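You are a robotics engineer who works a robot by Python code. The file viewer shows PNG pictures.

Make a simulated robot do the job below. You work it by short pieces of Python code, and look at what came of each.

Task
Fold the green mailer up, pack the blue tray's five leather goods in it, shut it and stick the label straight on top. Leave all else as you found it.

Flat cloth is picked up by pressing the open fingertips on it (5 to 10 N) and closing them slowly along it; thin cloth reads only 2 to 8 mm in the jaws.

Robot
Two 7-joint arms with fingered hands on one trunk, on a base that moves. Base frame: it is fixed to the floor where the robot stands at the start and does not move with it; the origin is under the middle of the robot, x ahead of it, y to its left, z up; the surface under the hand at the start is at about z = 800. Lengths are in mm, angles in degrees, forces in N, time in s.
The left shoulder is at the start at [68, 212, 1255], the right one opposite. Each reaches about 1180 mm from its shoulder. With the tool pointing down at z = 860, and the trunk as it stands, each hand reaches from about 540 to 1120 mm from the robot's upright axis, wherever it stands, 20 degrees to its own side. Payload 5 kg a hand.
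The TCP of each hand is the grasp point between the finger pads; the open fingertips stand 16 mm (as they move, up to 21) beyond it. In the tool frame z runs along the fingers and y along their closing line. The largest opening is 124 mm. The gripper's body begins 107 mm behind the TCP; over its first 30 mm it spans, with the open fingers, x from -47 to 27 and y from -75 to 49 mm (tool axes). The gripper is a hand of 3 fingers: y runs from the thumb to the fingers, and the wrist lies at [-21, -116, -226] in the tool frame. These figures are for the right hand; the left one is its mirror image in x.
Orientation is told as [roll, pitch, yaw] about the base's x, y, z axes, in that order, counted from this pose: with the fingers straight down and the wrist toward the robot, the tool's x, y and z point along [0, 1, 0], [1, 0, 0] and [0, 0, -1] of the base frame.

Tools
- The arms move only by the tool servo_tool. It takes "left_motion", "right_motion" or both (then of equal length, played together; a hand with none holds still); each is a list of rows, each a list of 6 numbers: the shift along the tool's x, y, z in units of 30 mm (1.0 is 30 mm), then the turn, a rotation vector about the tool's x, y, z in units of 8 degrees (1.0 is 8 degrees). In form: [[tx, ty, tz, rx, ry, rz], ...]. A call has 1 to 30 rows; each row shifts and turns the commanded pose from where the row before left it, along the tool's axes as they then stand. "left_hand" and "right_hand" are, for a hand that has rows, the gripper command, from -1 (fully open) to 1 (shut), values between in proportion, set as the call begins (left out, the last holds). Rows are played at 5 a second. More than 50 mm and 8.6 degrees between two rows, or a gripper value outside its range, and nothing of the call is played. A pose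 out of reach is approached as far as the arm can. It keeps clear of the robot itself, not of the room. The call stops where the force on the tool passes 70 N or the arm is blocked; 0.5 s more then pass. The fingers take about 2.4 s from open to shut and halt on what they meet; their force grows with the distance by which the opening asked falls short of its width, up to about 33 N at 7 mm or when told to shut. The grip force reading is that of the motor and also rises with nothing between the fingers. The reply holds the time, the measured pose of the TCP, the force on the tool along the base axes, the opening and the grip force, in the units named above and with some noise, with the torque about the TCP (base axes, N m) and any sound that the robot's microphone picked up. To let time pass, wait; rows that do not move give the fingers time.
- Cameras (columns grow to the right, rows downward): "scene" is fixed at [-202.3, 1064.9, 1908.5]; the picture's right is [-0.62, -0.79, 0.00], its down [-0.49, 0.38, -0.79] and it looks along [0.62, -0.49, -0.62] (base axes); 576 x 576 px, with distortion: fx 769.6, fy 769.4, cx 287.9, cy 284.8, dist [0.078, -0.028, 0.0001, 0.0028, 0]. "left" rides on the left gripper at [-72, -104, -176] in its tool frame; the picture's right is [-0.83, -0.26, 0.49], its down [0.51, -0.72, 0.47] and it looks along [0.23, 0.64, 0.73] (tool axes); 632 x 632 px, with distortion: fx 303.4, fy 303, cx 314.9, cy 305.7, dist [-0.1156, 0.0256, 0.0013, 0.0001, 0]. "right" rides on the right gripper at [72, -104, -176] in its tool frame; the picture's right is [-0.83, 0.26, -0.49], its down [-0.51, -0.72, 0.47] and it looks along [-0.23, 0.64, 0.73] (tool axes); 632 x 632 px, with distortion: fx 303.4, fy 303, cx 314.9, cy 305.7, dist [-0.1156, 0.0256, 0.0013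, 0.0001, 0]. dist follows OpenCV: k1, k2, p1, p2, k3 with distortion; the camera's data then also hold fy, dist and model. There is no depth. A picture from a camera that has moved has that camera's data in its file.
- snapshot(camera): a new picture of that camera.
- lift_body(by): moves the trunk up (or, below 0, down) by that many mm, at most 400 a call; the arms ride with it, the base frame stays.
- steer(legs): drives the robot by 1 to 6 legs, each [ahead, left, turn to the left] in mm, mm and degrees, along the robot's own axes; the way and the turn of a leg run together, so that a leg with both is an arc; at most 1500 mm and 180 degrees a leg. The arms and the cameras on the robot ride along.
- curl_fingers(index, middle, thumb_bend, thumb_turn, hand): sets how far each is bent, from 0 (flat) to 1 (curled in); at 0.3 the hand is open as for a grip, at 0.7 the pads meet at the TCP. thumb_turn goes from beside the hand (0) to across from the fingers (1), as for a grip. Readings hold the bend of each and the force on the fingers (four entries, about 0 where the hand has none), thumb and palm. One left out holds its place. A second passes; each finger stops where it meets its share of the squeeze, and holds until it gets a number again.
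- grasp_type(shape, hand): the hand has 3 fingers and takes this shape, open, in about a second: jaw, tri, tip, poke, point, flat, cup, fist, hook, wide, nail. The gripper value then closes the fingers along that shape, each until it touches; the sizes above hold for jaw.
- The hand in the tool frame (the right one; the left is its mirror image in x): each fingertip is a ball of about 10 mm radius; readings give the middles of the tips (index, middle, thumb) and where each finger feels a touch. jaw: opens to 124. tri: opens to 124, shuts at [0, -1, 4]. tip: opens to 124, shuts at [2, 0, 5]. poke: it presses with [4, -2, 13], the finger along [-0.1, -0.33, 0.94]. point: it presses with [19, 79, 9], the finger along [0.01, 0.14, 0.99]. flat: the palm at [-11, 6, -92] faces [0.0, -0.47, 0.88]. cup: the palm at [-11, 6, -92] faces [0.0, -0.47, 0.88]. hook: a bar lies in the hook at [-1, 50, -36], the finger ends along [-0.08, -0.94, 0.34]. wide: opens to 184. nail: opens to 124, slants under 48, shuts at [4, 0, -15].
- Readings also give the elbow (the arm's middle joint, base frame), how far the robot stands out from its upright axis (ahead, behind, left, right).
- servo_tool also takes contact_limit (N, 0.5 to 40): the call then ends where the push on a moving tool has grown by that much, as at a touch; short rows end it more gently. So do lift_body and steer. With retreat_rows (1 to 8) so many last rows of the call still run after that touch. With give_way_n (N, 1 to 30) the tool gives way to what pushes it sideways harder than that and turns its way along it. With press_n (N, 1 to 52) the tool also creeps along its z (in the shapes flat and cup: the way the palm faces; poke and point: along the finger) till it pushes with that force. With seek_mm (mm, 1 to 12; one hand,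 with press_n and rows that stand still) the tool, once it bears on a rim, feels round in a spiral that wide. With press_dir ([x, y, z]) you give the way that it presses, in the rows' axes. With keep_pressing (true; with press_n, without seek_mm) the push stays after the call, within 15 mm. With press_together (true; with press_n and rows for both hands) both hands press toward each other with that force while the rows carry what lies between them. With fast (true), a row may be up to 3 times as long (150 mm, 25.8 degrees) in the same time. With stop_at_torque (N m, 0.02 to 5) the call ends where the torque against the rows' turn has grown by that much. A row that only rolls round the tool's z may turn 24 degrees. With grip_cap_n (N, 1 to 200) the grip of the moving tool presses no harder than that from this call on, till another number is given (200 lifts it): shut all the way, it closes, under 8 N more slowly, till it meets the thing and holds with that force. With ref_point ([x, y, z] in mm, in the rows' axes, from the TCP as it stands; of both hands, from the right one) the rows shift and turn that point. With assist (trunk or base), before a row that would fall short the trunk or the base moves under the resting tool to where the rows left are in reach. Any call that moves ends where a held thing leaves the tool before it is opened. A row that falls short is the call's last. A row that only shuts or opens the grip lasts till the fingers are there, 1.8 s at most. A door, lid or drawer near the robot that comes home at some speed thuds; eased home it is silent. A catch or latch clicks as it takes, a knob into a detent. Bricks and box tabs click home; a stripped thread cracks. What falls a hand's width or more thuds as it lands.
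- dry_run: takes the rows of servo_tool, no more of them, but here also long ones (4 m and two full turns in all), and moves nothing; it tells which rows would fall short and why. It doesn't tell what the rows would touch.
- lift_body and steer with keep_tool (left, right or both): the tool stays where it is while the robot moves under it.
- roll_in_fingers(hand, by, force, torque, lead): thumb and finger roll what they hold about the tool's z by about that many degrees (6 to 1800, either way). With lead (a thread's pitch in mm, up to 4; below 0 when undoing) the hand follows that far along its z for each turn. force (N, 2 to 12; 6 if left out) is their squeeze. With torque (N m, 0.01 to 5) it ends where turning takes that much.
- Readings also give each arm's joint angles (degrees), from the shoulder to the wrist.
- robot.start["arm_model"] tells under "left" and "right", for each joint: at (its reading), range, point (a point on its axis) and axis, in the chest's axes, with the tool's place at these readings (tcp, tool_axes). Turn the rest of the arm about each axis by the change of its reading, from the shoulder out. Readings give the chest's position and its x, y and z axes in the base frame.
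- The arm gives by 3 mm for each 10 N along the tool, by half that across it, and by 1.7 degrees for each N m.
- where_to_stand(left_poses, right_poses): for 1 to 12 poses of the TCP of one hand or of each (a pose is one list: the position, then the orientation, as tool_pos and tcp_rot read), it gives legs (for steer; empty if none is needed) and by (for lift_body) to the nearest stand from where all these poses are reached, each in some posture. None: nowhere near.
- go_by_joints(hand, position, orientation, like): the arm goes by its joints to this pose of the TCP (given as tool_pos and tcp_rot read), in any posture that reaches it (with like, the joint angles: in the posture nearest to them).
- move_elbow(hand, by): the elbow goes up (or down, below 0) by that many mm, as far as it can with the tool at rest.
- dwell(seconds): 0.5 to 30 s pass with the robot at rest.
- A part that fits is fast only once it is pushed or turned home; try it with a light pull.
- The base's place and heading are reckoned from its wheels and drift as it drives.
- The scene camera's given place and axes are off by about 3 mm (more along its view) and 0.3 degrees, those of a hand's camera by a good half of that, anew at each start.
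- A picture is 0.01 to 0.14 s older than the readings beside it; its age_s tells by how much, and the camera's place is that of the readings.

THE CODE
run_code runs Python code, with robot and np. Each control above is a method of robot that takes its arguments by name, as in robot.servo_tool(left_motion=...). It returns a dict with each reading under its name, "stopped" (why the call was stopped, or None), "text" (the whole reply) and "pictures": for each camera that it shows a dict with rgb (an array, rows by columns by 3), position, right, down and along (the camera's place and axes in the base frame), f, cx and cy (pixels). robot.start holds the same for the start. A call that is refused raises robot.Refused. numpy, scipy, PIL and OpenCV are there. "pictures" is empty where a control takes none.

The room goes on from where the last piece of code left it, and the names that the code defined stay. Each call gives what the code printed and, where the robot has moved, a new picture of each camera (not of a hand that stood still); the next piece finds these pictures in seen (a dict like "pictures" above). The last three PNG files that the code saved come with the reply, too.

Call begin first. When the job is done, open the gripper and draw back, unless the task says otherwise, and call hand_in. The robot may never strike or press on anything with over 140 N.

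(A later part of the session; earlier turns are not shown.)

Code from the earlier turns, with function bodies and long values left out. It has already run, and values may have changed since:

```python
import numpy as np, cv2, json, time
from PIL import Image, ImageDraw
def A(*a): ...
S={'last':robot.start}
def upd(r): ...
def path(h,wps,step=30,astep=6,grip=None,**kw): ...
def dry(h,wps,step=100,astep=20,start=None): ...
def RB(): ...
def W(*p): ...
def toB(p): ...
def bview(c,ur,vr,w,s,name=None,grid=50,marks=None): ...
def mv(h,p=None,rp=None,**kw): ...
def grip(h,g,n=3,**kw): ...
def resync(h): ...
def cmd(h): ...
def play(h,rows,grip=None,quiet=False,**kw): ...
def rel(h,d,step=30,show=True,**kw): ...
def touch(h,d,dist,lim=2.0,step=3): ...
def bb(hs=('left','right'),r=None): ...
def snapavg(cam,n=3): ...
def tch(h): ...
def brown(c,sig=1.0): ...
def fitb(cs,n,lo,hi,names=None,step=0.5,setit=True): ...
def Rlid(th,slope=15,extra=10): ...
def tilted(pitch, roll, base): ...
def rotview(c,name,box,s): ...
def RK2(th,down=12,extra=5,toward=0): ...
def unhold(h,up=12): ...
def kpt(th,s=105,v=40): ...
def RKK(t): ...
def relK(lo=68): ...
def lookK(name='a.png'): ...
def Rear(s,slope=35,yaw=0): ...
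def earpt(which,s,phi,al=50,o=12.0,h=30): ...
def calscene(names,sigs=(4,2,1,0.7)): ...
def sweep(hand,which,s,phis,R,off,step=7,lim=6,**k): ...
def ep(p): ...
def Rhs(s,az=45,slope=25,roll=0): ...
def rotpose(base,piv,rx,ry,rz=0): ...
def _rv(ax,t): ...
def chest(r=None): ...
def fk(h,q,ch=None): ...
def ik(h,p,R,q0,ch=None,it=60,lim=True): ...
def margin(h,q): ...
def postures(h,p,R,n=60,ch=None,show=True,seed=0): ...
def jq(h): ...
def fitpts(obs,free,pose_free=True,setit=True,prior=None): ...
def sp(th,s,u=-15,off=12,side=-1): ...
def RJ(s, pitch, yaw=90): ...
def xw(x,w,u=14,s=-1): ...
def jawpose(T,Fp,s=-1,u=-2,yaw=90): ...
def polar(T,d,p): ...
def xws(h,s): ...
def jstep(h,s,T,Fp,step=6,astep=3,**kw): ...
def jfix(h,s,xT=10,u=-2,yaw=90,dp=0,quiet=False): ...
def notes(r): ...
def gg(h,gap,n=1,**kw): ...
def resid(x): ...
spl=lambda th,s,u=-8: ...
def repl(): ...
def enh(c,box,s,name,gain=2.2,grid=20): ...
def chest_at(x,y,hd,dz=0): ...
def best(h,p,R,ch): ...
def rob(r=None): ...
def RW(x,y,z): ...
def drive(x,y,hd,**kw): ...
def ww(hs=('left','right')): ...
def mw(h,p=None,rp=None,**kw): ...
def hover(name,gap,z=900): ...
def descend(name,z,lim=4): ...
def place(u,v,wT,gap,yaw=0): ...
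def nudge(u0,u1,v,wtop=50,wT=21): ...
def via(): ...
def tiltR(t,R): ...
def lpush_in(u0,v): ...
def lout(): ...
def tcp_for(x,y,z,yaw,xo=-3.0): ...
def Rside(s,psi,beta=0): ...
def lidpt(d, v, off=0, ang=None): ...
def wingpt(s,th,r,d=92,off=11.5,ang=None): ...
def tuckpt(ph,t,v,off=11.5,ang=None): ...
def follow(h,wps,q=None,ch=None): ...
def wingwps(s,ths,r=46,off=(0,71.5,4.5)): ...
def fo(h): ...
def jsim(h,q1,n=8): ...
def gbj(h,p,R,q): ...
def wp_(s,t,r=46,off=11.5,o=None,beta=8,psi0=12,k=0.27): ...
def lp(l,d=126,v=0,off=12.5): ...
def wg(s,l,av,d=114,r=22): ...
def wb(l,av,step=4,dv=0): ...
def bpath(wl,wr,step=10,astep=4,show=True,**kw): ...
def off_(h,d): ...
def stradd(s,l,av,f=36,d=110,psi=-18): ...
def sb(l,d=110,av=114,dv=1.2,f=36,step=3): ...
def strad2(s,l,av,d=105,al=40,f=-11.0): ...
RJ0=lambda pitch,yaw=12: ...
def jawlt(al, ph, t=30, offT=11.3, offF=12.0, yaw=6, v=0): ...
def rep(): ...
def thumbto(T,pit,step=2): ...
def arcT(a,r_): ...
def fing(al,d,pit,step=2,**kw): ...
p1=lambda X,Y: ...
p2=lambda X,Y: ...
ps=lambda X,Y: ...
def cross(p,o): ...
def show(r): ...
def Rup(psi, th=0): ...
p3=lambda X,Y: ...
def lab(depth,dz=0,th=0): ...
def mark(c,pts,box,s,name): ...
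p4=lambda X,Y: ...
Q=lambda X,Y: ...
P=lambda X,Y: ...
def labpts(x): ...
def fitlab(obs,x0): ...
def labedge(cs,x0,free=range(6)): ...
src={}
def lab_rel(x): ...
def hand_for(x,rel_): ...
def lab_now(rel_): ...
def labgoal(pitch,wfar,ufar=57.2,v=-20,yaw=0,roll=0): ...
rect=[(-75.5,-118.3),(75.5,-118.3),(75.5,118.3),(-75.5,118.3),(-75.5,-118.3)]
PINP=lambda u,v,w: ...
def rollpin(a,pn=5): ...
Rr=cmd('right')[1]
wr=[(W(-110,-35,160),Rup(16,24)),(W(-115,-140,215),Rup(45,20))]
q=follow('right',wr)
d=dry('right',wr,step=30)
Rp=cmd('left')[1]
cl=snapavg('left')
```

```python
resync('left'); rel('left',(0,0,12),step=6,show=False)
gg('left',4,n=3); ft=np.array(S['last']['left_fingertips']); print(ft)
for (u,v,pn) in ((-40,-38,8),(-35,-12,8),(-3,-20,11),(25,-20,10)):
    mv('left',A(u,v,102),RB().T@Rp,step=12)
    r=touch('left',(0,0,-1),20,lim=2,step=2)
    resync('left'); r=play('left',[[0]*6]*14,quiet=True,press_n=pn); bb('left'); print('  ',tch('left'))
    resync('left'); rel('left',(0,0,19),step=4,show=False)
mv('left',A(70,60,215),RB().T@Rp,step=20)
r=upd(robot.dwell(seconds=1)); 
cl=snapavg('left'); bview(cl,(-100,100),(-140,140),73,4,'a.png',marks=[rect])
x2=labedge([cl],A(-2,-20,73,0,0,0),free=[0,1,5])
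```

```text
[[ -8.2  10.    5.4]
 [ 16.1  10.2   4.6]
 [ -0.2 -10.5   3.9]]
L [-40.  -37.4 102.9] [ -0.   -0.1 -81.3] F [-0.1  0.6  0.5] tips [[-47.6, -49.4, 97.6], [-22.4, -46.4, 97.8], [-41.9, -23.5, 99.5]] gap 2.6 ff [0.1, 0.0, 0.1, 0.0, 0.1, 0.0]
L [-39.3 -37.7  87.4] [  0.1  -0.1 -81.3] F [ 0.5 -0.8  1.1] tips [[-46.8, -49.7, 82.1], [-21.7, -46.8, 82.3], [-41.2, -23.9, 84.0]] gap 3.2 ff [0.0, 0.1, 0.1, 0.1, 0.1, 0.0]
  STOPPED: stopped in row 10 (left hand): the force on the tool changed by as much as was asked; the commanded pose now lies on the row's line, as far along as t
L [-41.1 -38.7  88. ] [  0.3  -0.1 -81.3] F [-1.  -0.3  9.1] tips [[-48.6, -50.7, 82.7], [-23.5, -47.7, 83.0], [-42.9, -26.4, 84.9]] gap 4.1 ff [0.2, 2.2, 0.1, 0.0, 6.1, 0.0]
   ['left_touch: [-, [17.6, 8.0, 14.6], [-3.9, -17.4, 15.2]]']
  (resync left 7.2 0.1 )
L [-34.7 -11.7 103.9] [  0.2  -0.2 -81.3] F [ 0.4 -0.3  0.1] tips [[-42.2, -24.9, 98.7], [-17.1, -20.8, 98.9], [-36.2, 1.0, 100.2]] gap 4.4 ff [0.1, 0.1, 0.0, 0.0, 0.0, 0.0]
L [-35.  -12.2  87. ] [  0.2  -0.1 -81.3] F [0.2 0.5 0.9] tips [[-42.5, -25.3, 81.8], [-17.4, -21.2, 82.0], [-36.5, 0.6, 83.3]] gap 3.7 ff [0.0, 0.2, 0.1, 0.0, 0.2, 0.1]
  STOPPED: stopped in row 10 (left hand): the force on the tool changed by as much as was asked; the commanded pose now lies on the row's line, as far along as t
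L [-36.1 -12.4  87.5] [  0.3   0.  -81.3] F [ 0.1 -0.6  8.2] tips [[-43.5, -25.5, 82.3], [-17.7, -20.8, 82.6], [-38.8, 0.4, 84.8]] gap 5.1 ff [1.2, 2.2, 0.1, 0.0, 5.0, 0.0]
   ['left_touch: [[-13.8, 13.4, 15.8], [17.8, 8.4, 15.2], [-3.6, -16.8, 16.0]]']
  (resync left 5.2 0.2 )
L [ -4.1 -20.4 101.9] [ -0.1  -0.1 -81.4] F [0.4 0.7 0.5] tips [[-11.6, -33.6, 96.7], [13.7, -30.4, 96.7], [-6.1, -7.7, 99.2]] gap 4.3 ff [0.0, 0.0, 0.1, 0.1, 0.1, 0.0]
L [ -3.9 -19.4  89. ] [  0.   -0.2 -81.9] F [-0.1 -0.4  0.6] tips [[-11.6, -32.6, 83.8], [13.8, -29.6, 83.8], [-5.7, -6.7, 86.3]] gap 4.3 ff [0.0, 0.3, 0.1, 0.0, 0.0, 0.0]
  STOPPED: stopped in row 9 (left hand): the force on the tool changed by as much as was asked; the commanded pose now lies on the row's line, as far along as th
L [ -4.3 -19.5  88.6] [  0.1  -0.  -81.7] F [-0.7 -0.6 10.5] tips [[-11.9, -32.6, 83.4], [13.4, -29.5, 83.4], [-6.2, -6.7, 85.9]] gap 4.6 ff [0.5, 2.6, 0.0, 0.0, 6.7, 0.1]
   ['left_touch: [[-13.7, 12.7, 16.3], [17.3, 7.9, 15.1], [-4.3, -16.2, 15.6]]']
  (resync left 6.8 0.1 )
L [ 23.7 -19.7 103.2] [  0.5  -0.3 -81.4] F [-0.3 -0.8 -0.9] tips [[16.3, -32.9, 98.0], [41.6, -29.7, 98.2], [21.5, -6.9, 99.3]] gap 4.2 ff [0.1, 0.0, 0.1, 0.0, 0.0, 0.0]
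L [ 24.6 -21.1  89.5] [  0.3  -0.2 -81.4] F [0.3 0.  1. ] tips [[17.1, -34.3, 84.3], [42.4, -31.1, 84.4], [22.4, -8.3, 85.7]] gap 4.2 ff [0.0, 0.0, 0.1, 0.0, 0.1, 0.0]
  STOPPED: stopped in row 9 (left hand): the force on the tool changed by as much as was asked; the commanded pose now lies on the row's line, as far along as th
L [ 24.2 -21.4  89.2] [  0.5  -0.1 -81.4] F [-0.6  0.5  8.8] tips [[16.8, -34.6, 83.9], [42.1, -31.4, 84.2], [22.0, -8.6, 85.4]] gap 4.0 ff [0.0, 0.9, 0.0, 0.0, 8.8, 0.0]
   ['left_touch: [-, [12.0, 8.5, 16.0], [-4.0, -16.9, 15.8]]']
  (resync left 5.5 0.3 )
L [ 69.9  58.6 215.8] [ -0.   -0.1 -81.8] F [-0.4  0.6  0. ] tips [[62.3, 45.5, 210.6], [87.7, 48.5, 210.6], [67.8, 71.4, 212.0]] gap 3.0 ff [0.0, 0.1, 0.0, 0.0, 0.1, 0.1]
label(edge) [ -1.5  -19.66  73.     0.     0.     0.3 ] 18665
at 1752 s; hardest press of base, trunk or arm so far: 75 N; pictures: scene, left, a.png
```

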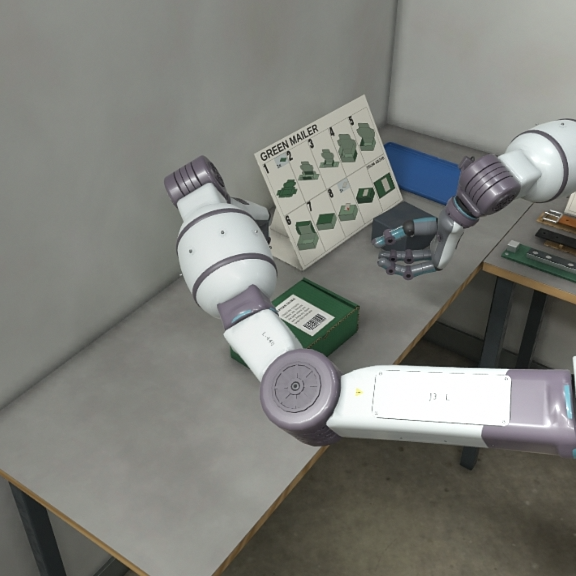

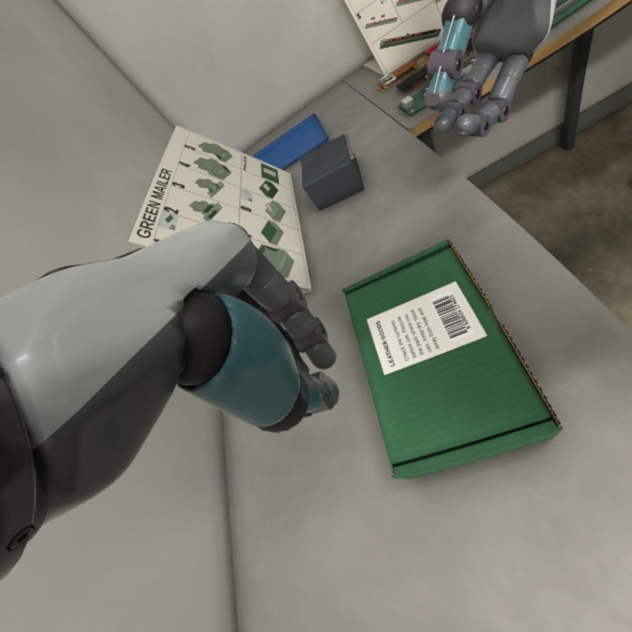

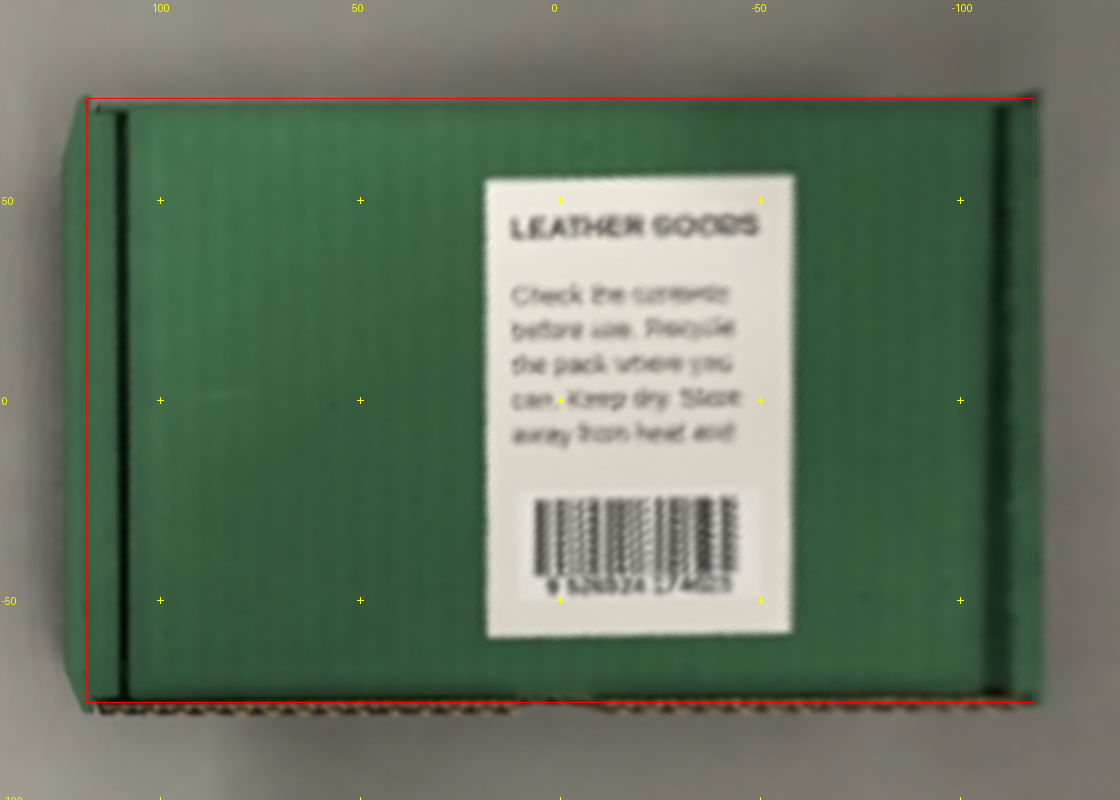

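```python
resync('left'); resync('right')
wl=[(W(20,200,270),Rp),(W(-40,290,280),Rp)]
follow('left',wl); d=dry('left',wl,step=30)
wr=[(W(-120,-170,290),Rup(35,25))]
q=follow('right',wr); print(fk('right',q)[2][3].round()); d2=dry('right',wr,step=30)
if 'every row is in reach' in d['text']: path('left',wl,step=20,quiet=True)
if 'every row is in reach' in d2['text']: path('right',wr,step=15,astep=3,quiet=True)
grip('left',-1,n=8); grip('right',-1,n=8); bb()
```

```text
[ 20. 200. 270.] True [97, 36, -49, 73, 96, -91, -53] m 24 elbow [-374.  442.  343.] wrist [ 23. 318. 495.]
   [-40. 290. 280.] True [93, 47, -45, 80, 101, -94, -55] m 21 elbow [-437.  507.  342.] wrist [-37. 408. 505.]
10 rows: every row is in reach
left fingertips at the last pose, as now bent (base frame): [[649.0, 571.0, 1075.0], [672.0, 580.0, 1075.0], [649.0, 598.0, 1076.0]]
   [-120. -170.  290.] True [110, 57, -77, 131, 70, -81, -126] m 13 elbow [-401. -633.  430.] wrist [-271. -213.  490.]
[ 478. -390. 1230.]
3 rows: every row is in reach
right fingertips at the last pose, as now bent (base frame): [[670.0, 112.0, 1085.0], [657.0, 131.0, 1084.0], [677.0, 129.0, 1119.0]]
L [-39.4 290.  280.5] [  0.2   0.  -81.3] F [ 0.1 -0.3 -0.1] tips [[-37.7, 218.4, 276.0], [-12.5, 220.8, 275.2], [-50.6, 361.1, 278.8]] gap 116.0 ff [0.1, 0.0, 0.0, 0.0, 0.0, 0.1]
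R [-121.  -169.8  291.3] [   0.    65.2 -156. ] F [ 0.1 -0.2  0.1] tips [[-141.2, -188.4, 226.1], [-150.6, -166.4, 224.4], [-91.4, -157.2, 356.0]] gap 116.8 ff [0.1, 0.1, 0.1, 0.0, 0.0, 0.0]
at 1771 s; hardest press of base, trunk or arm so far: 75 N; pictures: scene, right, left
```

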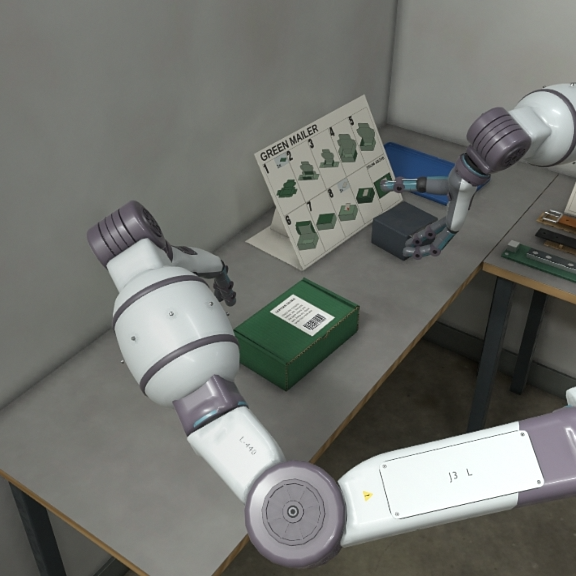

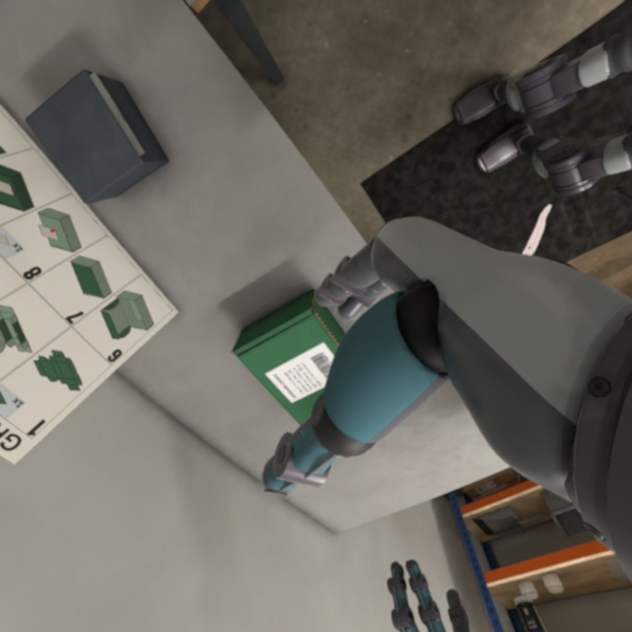

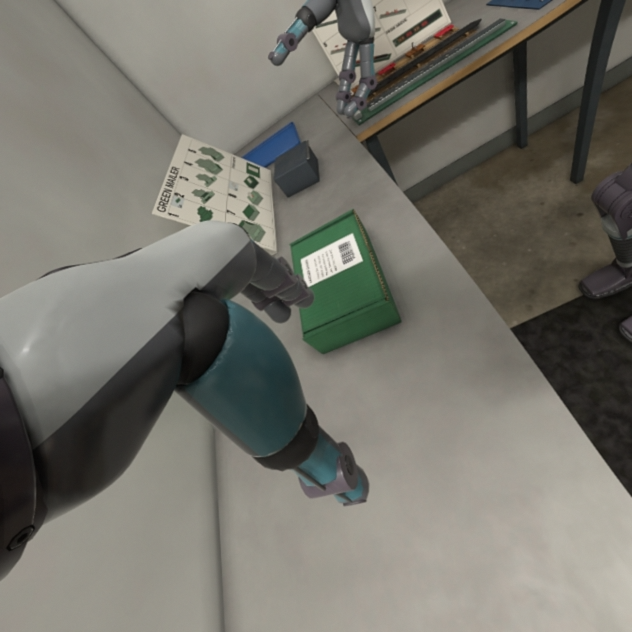

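```python
cl0=snapavg('left')
r=upd(robot.dwell(seconds=20)); notes(r)
cl=snapavg('left'); cs=snapavg('scene')
s0=robot.start['pictures']['scene']['rgb']
Image.fromarray(np.hstack([s0,cs['rgb']])).save('a.png')
a=Image.fromarray(s0[80:320,336:576]).resize((720,720),Image.LANCZOS); b=Image.fromarray(cs['rgb'][80:320,336:576]).resize((720,720),Image.LANCZOS)
Image.fromarray(np.hstack([np.array(a),np.array(b)])).save('b.png')
a=Image.fromarray(cl0['rgb'][195:365,265:425]).resize((640,680),Image.LANCZOS); b=Image.fromarray(cl['rgb'][195:365,265:425]).resize((640,680),Image.LANCZOS); c_=Image.fromarray(cs['rgb'][250:403,222:366]).resize((640,680),Image.LANCZOS)
Image.fromarray(np.hstack([np.array(a),np.array(b),np.array(c_)])).save('c.png')
```

```text
at 1795 s; hardest press of base, trunk or arm so far: 75 N; pictures: scene, a.png, b.png, c.png
```

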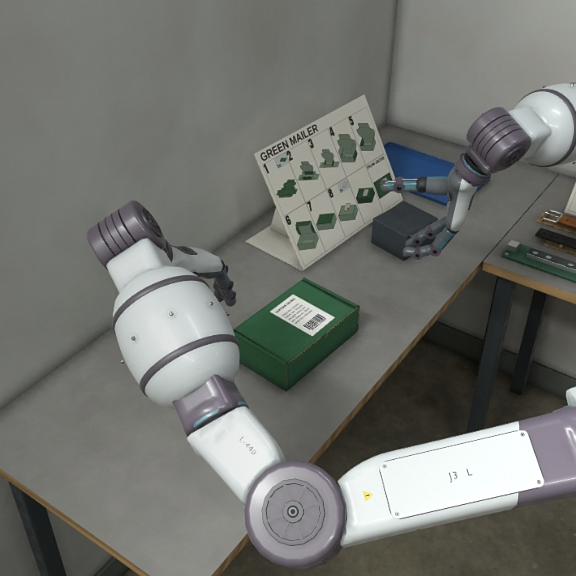

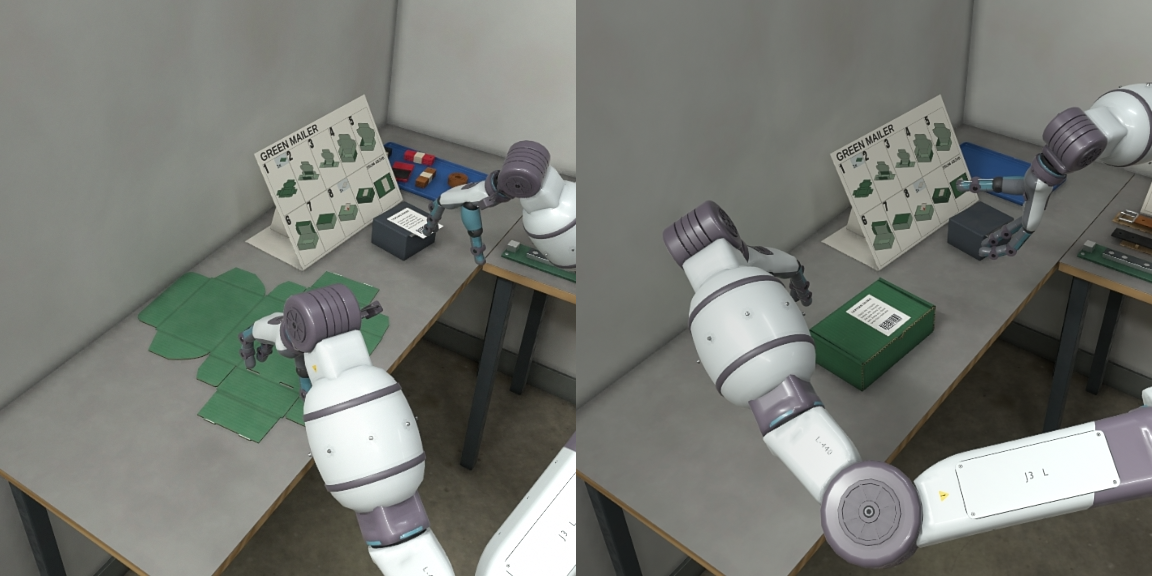

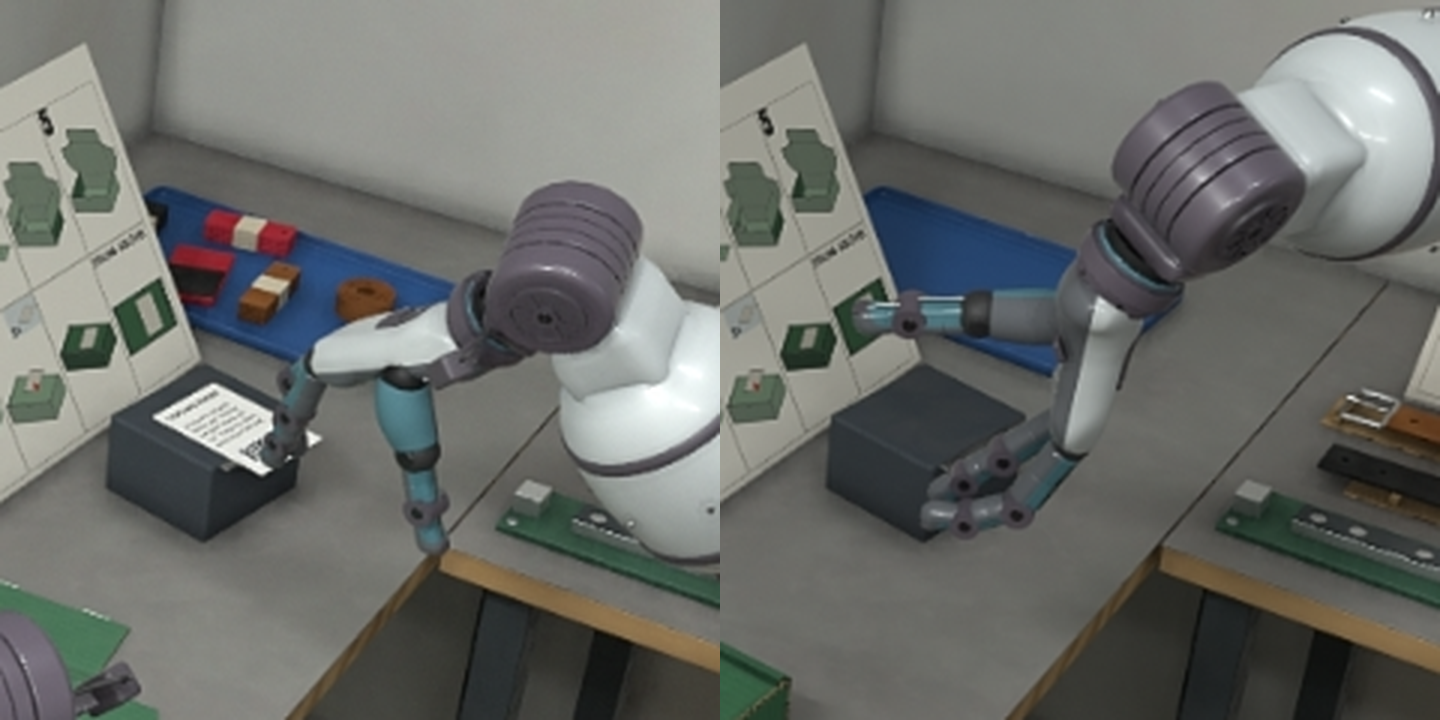

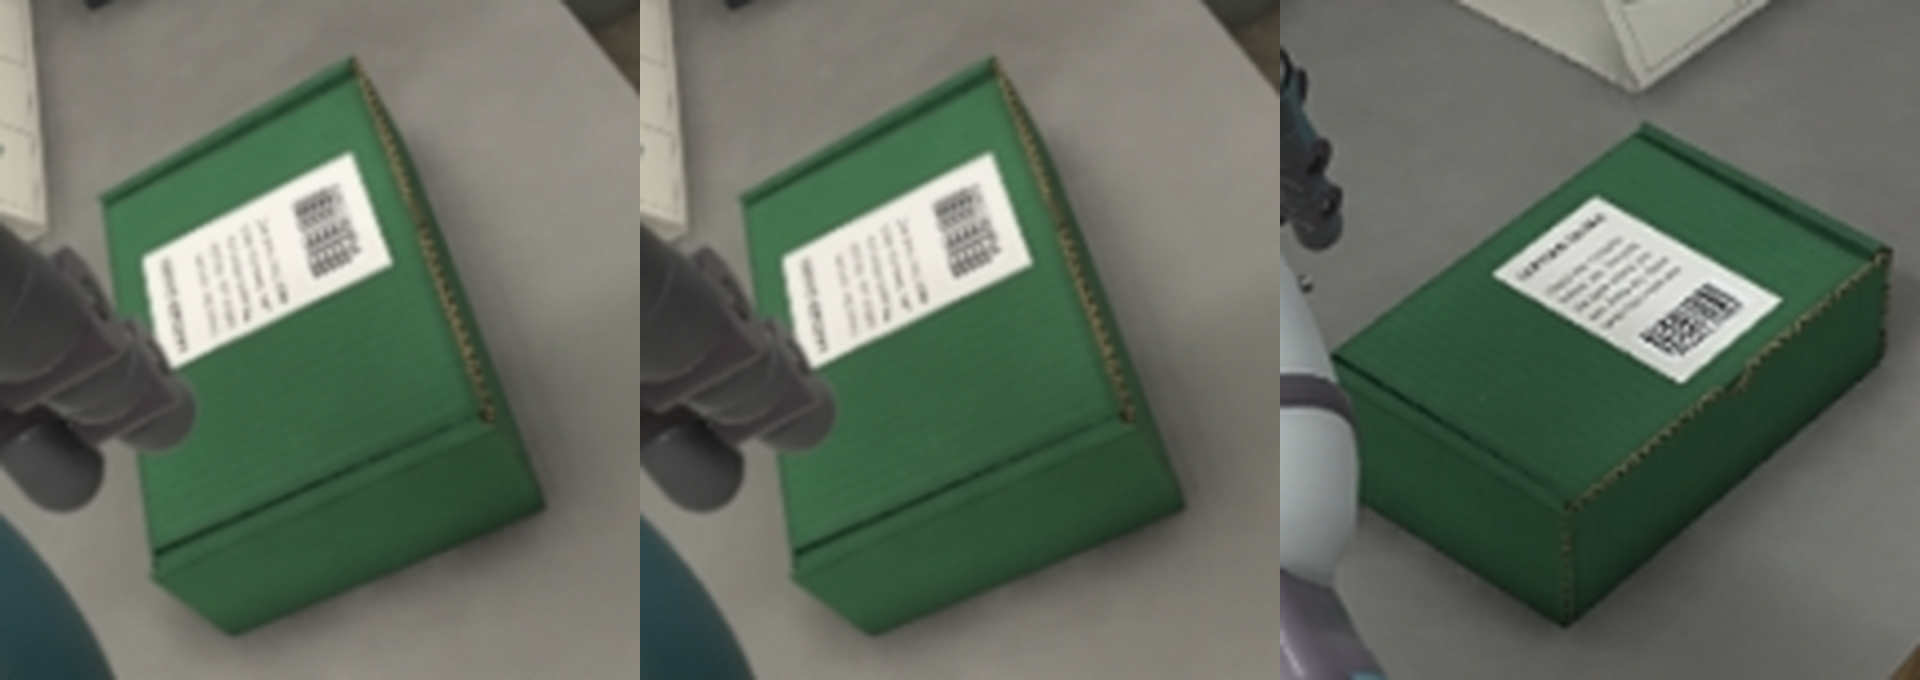

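Request:
hand_in()

```text
Handed in.
```

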